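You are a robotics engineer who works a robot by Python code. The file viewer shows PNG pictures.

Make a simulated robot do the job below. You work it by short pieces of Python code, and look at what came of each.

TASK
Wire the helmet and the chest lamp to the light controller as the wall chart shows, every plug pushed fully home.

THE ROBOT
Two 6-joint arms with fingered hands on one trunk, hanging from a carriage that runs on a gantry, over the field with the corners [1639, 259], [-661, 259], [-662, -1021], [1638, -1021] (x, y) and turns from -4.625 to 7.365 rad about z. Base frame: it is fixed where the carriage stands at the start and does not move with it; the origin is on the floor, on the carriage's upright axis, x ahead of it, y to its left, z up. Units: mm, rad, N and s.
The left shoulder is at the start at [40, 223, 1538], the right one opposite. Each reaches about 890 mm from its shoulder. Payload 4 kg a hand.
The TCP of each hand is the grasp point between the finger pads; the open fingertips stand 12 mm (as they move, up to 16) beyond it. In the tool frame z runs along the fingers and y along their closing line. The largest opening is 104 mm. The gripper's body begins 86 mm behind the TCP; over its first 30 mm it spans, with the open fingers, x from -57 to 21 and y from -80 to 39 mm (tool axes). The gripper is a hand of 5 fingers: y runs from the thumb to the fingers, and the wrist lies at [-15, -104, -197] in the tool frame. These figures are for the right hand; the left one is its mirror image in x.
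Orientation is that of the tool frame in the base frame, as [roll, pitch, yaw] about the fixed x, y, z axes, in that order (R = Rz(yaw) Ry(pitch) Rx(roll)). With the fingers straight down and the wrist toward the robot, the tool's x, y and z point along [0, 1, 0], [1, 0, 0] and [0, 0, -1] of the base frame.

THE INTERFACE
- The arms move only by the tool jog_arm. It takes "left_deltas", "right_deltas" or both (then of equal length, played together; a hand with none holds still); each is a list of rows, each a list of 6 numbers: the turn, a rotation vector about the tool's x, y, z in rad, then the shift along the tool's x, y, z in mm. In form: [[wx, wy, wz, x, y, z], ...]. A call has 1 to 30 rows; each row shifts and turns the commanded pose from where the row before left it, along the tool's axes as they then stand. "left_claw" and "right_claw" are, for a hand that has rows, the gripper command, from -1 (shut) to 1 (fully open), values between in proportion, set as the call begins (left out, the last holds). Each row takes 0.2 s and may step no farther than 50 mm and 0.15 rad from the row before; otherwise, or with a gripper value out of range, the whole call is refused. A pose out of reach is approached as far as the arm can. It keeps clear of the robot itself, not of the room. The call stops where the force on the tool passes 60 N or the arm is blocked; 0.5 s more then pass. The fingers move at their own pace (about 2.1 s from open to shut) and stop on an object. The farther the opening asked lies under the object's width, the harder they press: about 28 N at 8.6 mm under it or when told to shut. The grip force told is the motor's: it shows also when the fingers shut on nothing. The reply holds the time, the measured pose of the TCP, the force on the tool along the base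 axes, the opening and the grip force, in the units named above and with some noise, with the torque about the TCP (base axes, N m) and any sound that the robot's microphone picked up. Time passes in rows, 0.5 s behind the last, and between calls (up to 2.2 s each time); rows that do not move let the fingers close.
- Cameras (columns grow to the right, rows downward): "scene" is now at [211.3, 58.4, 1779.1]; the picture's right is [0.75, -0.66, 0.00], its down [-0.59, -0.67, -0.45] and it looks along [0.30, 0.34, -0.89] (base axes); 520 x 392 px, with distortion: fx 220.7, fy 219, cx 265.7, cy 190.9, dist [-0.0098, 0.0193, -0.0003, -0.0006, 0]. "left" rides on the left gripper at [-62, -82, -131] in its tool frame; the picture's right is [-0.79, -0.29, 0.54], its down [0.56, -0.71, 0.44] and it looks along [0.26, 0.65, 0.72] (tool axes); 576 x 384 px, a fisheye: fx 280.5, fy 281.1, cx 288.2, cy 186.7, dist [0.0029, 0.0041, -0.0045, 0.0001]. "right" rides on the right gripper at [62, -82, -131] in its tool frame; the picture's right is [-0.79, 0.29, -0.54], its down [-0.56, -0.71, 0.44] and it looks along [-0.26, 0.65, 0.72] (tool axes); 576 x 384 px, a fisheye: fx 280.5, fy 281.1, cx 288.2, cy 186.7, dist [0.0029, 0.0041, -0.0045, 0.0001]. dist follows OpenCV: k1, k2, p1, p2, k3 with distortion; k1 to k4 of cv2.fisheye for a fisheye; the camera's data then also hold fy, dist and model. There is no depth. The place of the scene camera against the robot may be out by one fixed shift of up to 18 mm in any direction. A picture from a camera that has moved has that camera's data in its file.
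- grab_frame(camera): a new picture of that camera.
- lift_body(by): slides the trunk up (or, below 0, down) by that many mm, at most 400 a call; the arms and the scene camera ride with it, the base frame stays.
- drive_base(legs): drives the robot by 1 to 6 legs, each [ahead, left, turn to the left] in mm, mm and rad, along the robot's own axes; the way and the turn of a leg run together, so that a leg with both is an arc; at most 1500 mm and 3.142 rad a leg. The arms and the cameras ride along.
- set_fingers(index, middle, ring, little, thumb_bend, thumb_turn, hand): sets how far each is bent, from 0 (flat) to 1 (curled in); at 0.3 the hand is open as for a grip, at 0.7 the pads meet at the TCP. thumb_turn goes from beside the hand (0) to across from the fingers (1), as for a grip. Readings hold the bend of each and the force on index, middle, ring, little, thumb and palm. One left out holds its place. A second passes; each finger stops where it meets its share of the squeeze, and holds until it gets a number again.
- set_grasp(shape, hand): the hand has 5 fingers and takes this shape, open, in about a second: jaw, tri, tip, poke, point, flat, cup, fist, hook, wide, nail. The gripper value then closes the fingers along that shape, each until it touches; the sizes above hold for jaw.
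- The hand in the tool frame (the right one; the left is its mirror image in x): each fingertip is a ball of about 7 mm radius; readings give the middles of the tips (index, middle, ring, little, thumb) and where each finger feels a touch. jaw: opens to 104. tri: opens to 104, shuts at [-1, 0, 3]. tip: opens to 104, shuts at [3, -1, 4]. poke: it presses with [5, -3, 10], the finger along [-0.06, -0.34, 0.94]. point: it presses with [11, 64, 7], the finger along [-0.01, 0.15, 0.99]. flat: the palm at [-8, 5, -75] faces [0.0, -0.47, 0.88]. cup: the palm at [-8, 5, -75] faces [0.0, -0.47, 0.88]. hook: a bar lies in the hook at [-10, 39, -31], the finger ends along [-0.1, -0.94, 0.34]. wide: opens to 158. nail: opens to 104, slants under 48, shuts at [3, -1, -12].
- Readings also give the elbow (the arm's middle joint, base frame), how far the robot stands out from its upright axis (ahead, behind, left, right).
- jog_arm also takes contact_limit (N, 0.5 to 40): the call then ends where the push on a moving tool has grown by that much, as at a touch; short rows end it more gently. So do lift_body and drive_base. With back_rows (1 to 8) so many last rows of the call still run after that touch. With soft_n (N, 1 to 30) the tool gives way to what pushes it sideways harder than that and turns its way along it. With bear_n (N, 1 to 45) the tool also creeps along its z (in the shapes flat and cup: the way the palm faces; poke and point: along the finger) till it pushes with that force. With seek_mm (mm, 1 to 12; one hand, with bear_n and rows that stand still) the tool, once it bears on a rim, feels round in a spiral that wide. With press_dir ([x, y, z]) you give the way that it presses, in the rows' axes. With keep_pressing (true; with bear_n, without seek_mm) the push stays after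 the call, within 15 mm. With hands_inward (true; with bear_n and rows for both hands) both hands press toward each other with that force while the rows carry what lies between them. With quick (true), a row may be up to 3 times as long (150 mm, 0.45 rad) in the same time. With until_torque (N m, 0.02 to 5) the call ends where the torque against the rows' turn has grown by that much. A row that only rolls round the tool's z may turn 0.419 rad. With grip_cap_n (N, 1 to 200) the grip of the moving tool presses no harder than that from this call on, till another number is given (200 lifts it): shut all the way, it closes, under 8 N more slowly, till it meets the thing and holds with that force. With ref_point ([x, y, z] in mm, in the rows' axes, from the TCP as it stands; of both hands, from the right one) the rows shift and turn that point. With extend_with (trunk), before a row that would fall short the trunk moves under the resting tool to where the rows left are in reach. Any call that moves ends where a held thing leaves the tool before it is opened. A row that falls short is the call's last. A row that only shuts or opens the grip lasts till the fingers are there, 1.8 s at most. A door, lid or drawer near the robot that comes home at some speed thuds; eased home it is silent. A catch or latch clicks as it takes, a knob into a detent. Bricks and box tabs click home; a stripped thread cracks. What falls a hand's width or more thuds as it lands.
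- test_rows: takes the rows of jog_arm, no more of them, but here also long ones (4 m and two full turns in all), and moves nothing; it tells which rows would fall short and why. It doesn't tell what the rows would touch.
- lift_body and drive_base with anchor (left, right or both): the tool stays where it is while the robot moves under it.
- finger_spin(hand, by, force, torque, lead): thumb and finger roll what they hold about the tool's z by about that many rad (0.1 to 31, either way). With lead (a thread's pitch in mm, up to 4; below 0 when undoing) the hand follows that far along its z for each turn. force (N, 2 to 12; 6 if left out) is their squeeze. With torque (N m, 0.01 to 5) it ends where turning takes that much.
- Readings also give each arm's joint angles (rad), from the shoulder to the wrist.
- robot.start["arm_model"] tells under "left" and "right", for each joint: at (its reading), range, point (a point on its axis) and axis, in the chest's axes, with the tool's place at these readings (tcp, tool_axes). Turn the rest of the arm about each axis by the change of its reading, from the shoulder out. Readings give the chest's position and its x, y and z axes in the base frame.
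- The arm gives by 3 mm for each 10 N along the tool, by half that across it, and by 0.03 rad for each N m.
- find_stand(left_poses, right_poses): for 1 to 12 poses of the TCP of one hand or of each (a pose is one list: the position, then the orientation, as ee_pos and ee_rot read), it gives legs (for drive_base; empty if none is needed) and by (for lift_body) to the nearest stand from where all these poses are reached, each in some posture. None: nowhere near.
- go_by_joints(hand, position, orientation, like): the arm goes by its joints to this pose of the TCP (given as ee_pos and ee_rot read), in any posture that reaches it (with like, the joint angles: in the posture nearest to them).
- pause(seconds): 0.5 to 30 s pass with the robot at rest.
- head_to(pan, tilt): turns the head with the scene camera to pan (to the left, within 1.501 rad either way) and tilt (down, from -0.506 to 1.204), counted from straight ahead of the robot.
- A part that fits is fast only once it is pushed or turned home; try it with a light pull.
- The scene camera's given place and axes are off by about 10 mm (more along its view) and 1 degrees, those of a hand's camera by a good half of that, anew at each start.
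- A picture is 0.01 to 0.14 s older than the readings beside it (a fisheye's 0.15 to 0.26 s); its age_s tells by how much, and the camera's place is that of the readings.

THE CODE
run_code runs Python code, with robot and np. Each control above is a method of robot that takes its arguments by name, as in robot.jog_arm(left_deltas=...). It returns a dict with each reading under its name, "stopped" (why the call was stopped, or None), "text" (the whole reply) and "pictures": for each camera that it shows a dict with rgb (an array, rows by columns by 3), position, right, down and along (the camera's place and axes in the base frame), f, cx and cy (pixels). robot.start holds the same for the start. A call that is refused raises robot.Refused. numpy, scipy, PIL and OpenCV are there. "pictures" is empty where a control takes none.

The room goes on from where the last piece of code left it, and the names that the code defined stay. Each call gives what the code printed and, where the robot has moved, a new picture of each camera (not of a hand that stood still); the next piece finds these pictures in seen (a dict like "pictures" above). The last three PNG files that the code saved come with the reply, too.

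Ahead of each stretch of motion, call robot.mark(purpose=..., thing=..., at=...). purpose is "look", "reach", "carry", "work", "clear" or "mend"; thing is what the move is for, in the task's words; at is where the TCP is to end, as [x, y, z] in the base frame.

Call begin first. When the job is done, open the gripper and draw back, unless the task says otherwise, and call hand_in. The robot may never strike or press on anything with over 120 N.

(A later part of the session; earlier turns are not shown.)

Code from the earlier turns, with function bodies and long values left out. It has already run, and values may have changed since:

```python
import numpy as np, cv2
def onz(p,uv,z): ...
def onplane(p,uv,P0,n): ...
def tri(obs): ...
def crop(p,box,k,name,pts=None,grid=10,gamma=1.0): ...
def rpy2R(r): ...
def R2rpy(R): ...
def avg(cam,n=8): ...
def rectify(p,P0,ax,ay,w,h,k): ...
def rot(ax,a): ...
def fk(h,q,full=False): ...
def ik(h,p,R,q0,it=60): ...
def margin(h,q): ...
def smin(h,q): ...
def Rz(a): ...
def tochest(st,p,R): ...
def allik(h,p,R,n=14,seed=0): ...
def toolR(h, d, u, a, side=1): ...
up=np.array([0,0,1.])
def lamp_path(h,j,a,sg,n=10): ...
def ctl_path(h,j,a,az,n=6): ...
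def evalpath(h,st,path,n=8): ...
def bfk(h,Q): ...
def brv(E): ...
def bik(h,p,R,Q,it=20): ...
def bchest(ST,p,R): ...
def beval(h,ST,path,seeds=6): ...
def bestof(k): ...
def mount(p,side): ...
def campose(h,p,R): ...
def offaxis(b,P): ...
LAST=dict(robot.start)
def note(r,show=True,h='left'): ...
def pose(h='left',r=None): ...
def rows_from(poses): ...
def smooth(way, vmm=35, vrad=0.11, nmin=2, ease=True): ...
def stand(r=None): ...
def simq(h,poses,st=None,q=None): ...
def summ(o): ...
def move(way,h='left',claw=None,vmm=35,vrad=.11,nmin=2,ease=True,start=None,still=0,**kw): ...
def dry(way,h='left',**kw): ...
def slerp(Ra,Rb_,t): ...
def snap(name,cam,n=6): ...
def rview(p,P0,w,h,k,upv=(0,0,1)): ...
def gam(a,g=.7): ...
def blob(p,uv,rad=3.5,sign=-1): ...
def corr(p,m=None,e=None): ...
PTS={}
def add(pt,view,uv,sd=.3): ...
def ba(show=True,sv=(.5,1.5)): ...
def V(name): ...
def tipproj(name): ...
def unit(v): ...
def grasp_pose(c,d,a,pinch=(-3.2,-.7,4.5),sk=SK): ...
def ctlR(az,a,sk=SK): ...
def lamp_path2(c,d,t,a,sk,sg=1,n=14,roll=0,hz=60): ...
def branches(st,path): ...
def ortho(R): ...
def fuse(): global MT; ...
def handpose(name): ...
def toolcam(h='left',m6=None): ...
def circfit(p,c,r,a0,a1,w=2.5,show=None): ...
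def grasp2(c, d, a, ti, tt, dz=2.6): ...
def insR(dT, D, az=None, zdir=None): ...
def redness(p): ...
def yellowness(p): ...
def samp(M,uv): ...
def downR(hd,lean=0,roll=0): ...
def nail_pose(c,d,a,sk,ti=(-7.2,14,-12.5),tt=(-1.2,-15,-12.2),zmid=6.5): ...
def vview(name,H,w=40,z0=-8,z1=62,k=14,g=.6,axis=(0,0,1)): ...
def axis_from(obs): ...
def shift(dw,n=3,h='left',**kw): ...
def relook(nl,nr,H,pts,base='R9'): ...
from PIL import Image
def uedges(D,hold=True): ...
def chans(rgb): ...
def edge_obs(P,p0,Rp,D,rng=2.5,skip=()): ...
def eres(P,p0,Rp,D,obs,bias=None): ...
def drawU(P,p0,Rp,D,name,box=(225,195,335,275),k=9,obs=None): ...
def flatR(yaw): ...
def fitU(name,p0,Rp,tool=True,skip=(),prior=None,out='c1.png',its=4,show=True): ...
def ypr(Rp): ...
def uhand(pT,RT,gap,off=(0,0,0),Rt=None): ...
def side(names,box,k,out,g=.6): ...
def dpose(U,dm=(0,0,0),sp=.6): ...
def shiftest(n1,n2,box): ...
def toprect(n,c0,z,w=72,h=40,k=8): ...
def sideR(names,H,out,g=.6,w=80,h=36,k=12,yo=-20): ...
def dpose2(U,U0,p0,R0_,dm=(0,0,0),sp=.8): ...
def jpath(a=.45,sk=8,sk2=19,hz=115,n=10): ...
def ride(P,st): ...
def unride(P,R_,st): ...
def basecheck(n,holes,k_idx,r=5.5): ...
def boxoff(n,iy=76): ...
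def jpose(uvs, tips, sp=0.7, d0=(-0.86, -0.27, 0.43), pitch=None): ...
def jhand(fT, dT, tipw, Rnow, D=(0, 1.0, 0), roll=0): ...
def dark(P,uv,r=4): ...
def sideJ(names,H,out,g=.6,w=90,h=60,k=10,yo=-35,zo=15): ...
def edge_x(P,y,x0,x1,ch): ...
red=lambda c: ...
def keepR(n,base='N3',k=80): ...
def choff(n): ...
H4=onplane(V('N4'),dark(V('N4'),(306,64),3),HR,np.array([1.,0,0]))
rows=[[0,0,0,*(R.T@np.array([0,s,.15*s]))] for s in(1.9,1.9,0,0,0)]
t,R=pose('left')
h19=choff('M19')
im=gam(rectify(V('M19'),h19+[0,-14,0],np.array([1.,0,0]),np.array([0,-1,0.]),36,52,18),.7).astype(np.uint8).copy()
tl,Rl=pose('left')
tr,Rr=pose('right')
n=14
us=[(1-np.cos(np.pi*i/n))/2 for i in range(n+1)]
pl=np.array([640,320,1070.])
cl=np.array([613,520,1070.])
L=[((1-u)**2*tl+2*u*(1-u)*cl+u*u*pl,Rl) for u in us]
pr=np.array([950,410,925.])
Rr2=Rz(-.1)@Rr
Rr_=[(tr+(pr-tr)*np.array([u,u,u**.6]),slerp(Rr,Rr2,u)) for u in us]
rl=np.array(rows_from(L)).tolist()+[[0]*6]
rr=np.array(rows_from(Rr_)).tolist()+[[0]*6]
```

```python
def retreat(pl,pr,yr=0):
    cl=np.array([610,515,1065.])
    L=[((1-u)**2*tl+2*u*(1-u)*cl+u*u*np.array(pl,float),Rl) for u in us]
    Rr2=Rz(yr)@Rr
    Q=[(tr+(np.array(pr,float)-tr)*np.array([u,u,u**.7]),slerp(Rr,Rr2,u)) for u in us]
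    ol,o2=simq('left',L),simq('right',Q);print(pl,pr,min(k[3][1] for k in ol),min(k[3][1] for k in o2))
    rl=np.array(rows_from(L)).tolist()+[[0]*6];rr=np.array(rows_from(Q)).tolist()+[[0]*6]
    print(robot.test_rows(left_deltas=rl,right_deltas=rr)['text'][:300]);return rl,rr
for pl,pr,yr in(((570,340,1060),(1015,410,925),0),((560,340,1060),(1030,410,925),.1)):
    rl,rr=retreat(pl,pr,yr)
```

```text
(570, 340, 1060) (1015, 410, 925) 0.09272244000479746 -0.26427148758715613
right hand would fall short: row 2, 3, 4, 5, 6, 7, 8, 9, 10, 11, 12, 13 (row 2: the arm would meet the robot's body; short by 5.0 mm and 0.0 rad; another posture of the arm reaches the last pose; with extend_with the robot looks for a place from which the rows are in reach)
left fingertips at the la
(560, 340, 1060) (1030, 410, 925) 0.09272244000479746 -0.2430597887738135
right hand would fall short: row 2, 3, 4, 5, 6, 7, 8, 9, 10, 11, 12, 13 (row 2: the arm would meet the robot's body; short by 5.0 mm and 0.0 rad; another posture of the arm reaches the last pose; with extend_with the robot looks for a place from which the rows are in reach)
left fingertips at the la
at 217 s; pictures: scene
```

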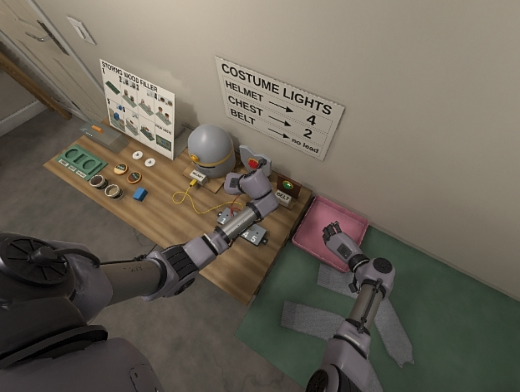

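```python
for pl,pr,yr in(((570,340,1060),(1045,415,925),.15),((570,340,1060),(1060,415,925),.1),((570,340,1060),(1075,415,925),.1)):
    rl,rr=retreat(pl,pr,yr)
    cam=np.array(pr)+Rz(yr)@(V('N7')['position']-tr);print('camera',cam)
```

```text
(570, 340, 1060) (1045, 415, 925) 0.09272244000479746 -0.24171204133244226
right hand would fall short: row 2, 3, 4, 5, 6, 7, 8, 9, 10, 11, 12, 13 (row 2: the arm would meet the robot's body; short by 5.0 mm and 0.0 rad; another posture of the arm reaches the last pose; with extend_with the robot looks for a place from which the rows are in reach)
left fingertips at the la
camera [1156.39  304.25  952.42]
(570, 340, 1060) (1060, 415, 925) 0.09272244000479746 -0.24154508145259665
right hand would fall short: row 2, 3, 4, 5, 6, 7, 8, 9, 10, 11, 12, 13 (row 2: the arm would meet the robot's body; short by 6.0 mm and 0.0 rad; another posture of the arm reaches the last pose; with extend_with the robot looks for a place from which the rows are in reach)
left fingertips at the la
camera [1165.72  298.82  952.42]
(570, 340, 1060) (1075, 415, 925) 0.09272244000479746 -0.24145884125983041
right hand would fall short: row 2, 3, 4, 5, 6, 7, 8, 9, 10, 11, 12, 13 (row 2: the arm would meet the robot's body; short by 6.0 mm and 0.0 rad; another posture of the arm reaches the last pose; with extend_with the robot looks for a place from which the rows are in reach)
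left fingertips at the la
camera [1180.72  298.82  952.42]
at 217 s; pictures: scene
```

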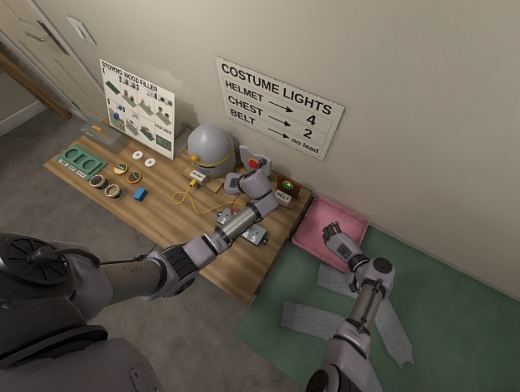

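```python
tl,Rl=pose('left')
n=7;us=[(1-np.cos(np.pi*i/n))/2 for i in range(n+1)];pl=np.array([600,480,1040.]);cl=np.array([612,515,1010.])
L=[((1-u)**2*tl+2*u*(1-u)*cl+u*u*pl,Rl) for u in us];rl=np.array(rows_from(L)).tolist()
robot.mark(purpose='clear',thing='both hands away from the wired lamps and controller',at=(pl-150*np.array([np.cos(1.28),np.sin(1.28),0])).tolist())
r=note(robot.jog_arm(left_deltas=rl,right_deltas=[[0]*6]*len(rl),left_claw=1,right_claw=1))
print(pose('right')[0],LAST['right_finger_gap'])
if not r['stopped']:
    r=note(robot.drive_base(legs=[[-150,0,0]]))
print(stand(),pose('right')[0])
b=snap('N8','right',60);a=snap('M20','left',30);s=snap('S42','scene',24)
crop(V('N8'),(265,20,365,140),9,'c1.png',gamma=.7)
crop(V('S42'),(165,120,335,260),6,'c2.png',gamma=.8)
```

```text
t 218.8 stop: None | left [600.6, 480.5, 1038.7] [-3.066, 0.333, -1.305] F [-0.1, 0.0, -0.2] T [0.0, -0.01, -0.03] gap 94.3 grip 0.1
   extra {"left joints allow a turn about the tool's z of": [2.967, -0.175], "right joints allow a turn about the tool's z of": [0.698, 0.0]}
[1010.4  548.7  901.2] 97.4
t 220.4 stop: None | left [556.2, 337.6, 1038.5] [-3.066, 0.333, -1.304] F [-0.5, 0.8, 0.9] T [-0.02, -0.01, -0.01] gap 94.3 grip 0.1
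[ 856.7  -152.8     1.28 1474.7 ] [967.1 407.1 900. ]
N8 mount [  61.63  -82.83 -131.14]
M20 mount [ -62.15  -83.4  -131.3 ]
at 227 s; pictures: scene, right, left, c1.png, c2.png
```

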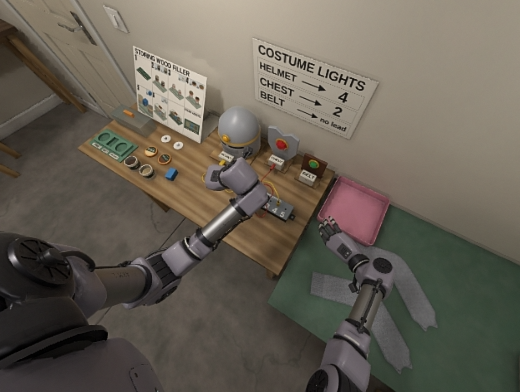

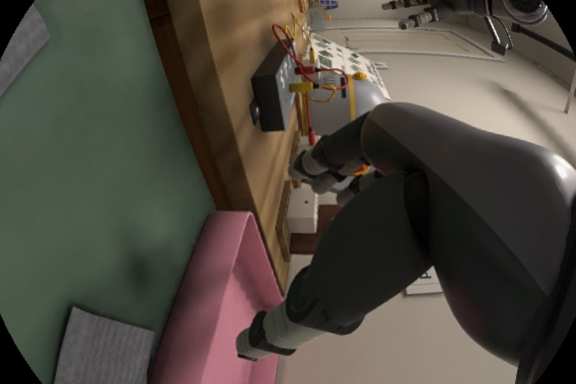

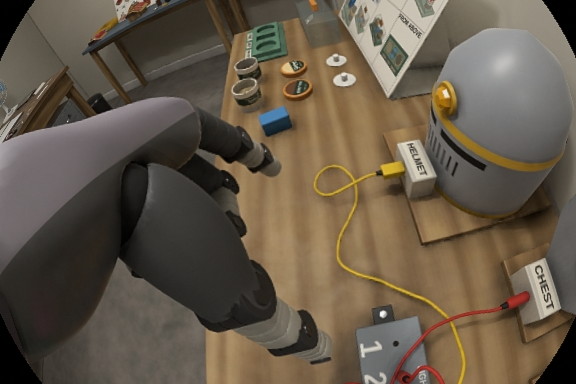

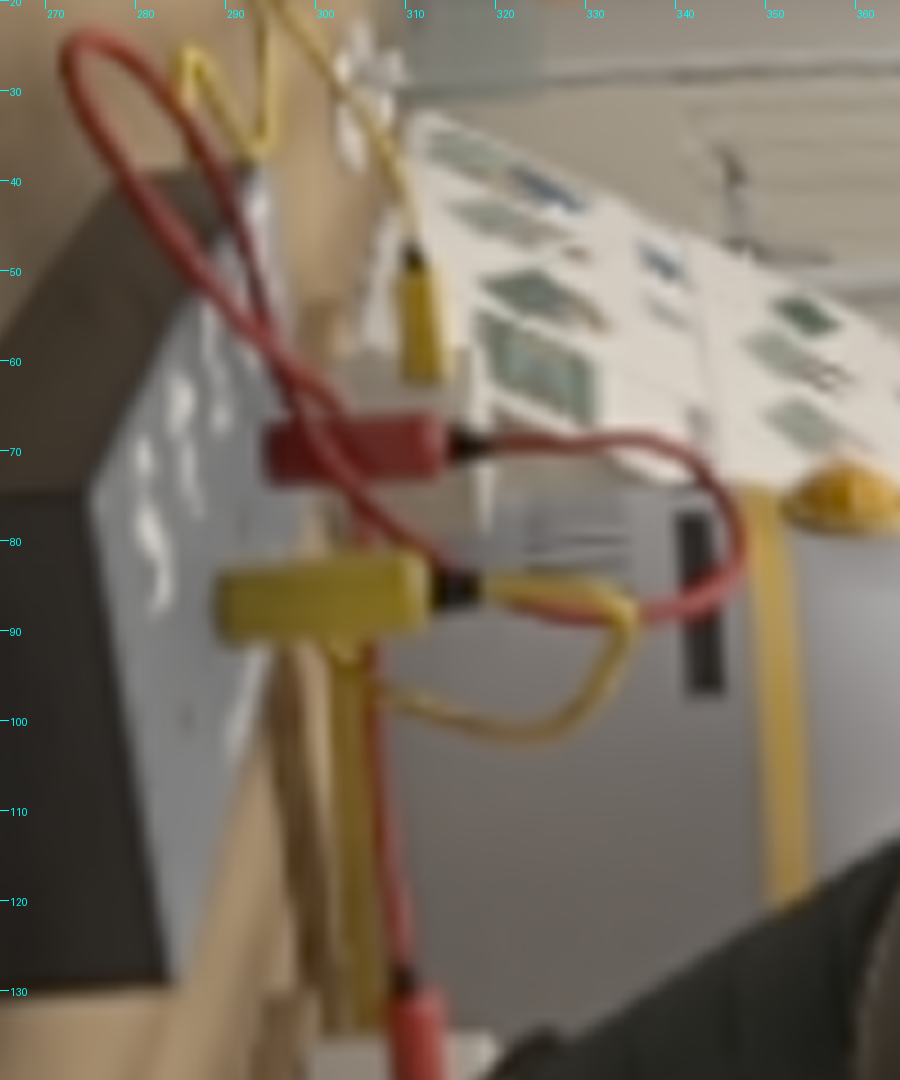

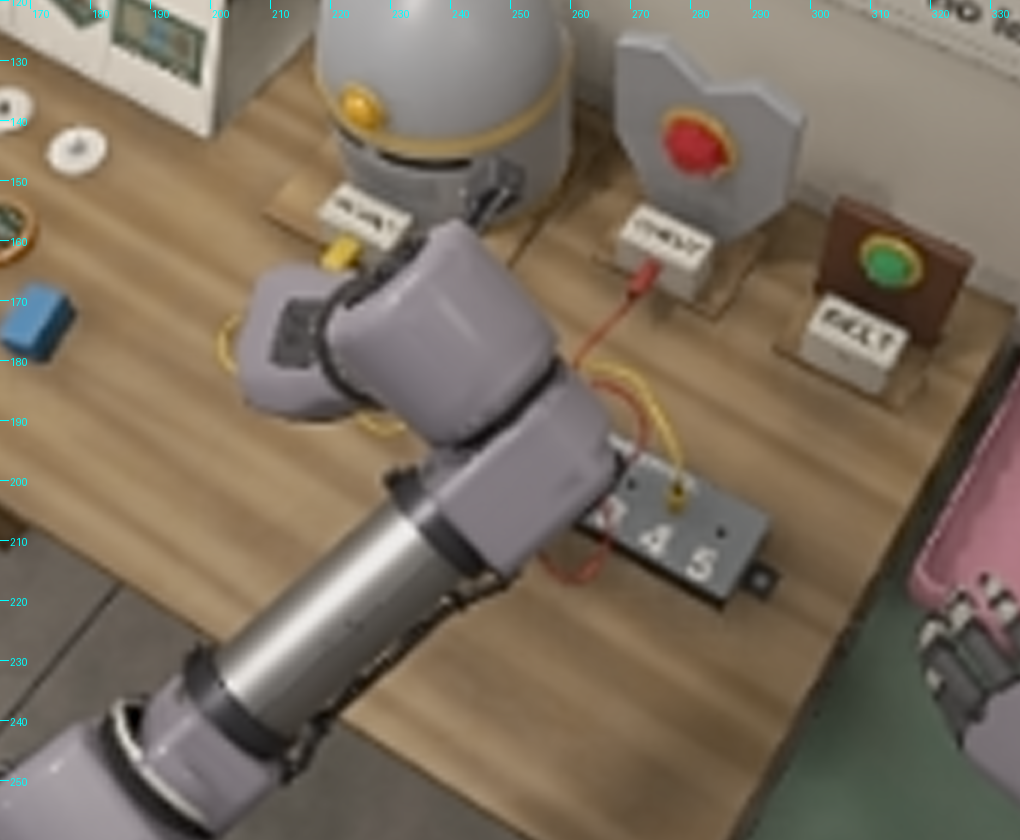

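```python
b=snap('N9','right',120);a=snap('M21','left',60)
ims=[]
for n,h5,h3 in(('N1',(263.8,74.6),(275.8,45.6)),('N9',(285.7,99.8),(292.3,77.5))):
    P=V(n);u5=dark(P,h5,3);o5=onplane(P,u5,np.array([759.6,0,0]),np.array([1.,0,0]));off=o5-PTS['h5'];print(n,u5,off)
    row=[]
    for k in('h2','h4'):
        Hh=np.array(PTS[k])+off;v=Hh-P['position'];ax=unit(np.cross(v,up))
        im=gam(rectify(P,Hh+[0,0,16],ax,-up,24,48,10),.7).astype(np.uint8).copy();im[400,::4]=(0,255,0);im[120,::4]=(0,255,255);row.append(im)
    ims.append(np.hstack(row))
Image.fromarray(np.hstack(ims)).save('c1.png')
crop(V('M21'),(370,140,440,200),12,'c2.png',gamma=.8)
crop(V('M21'),(490,265,560,330),12,'c3.png',gamma=.8)
```

```text
N9 mount [  61.7   -82.83 -131.22]
M21 mount [ -62.15  -83.4  -131.3 ]
N1 [263.88  74.59] [ 0.03 -0.42  0.15]
N9 [285.94  99.43] [ 0.03  1.48 -0.54]
at 237 s; pictures: c1.png, c2.png, c3.png
```

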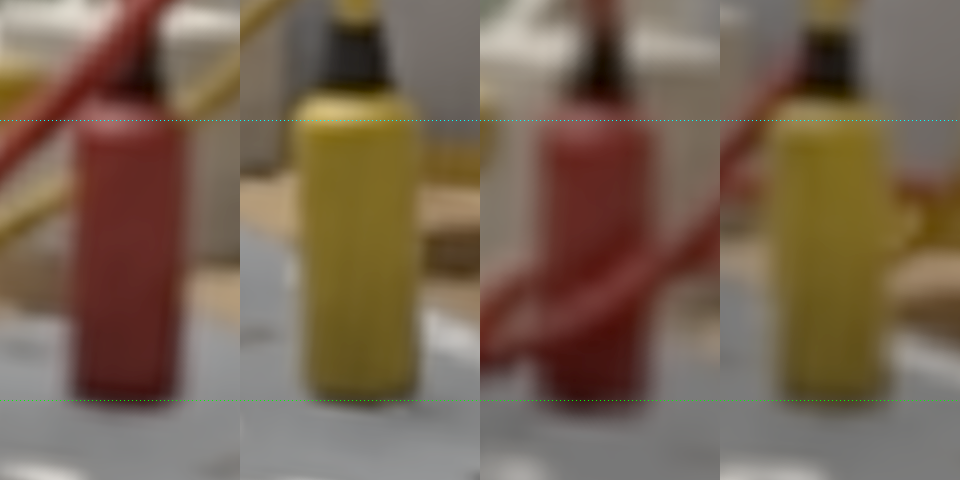

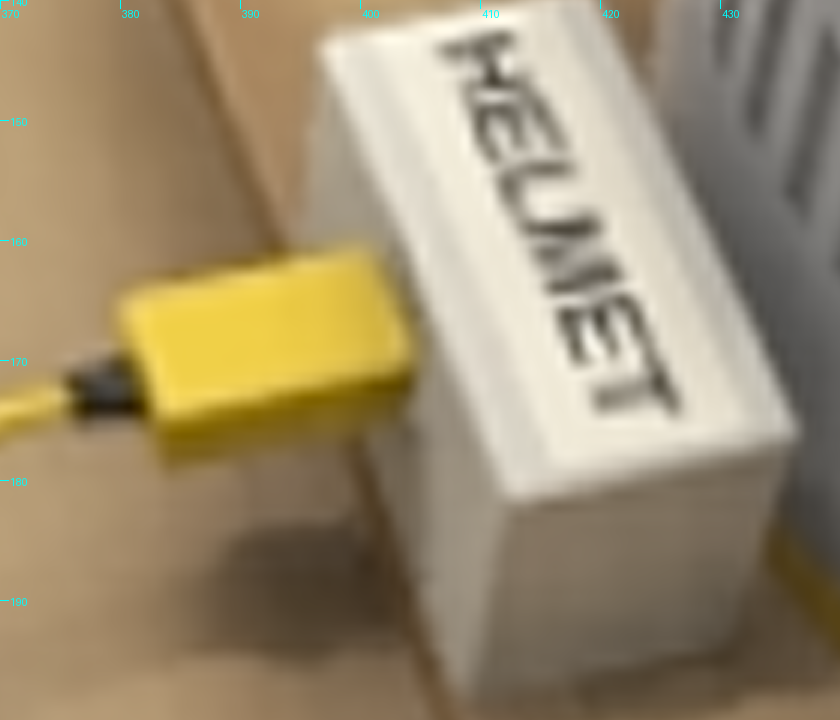

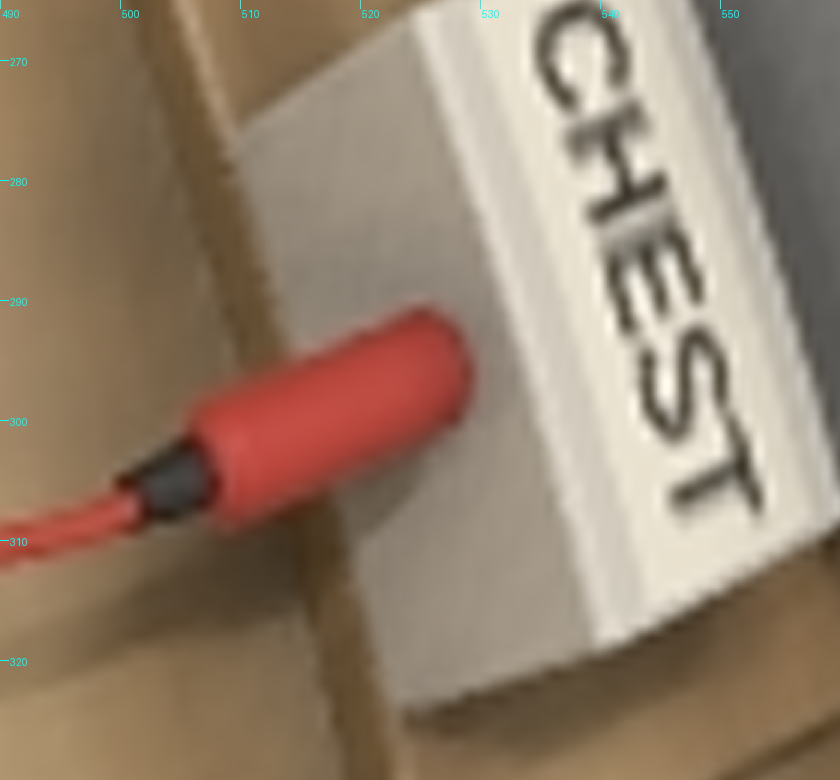

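Request:
hand_in()

```text
Handed in.
```

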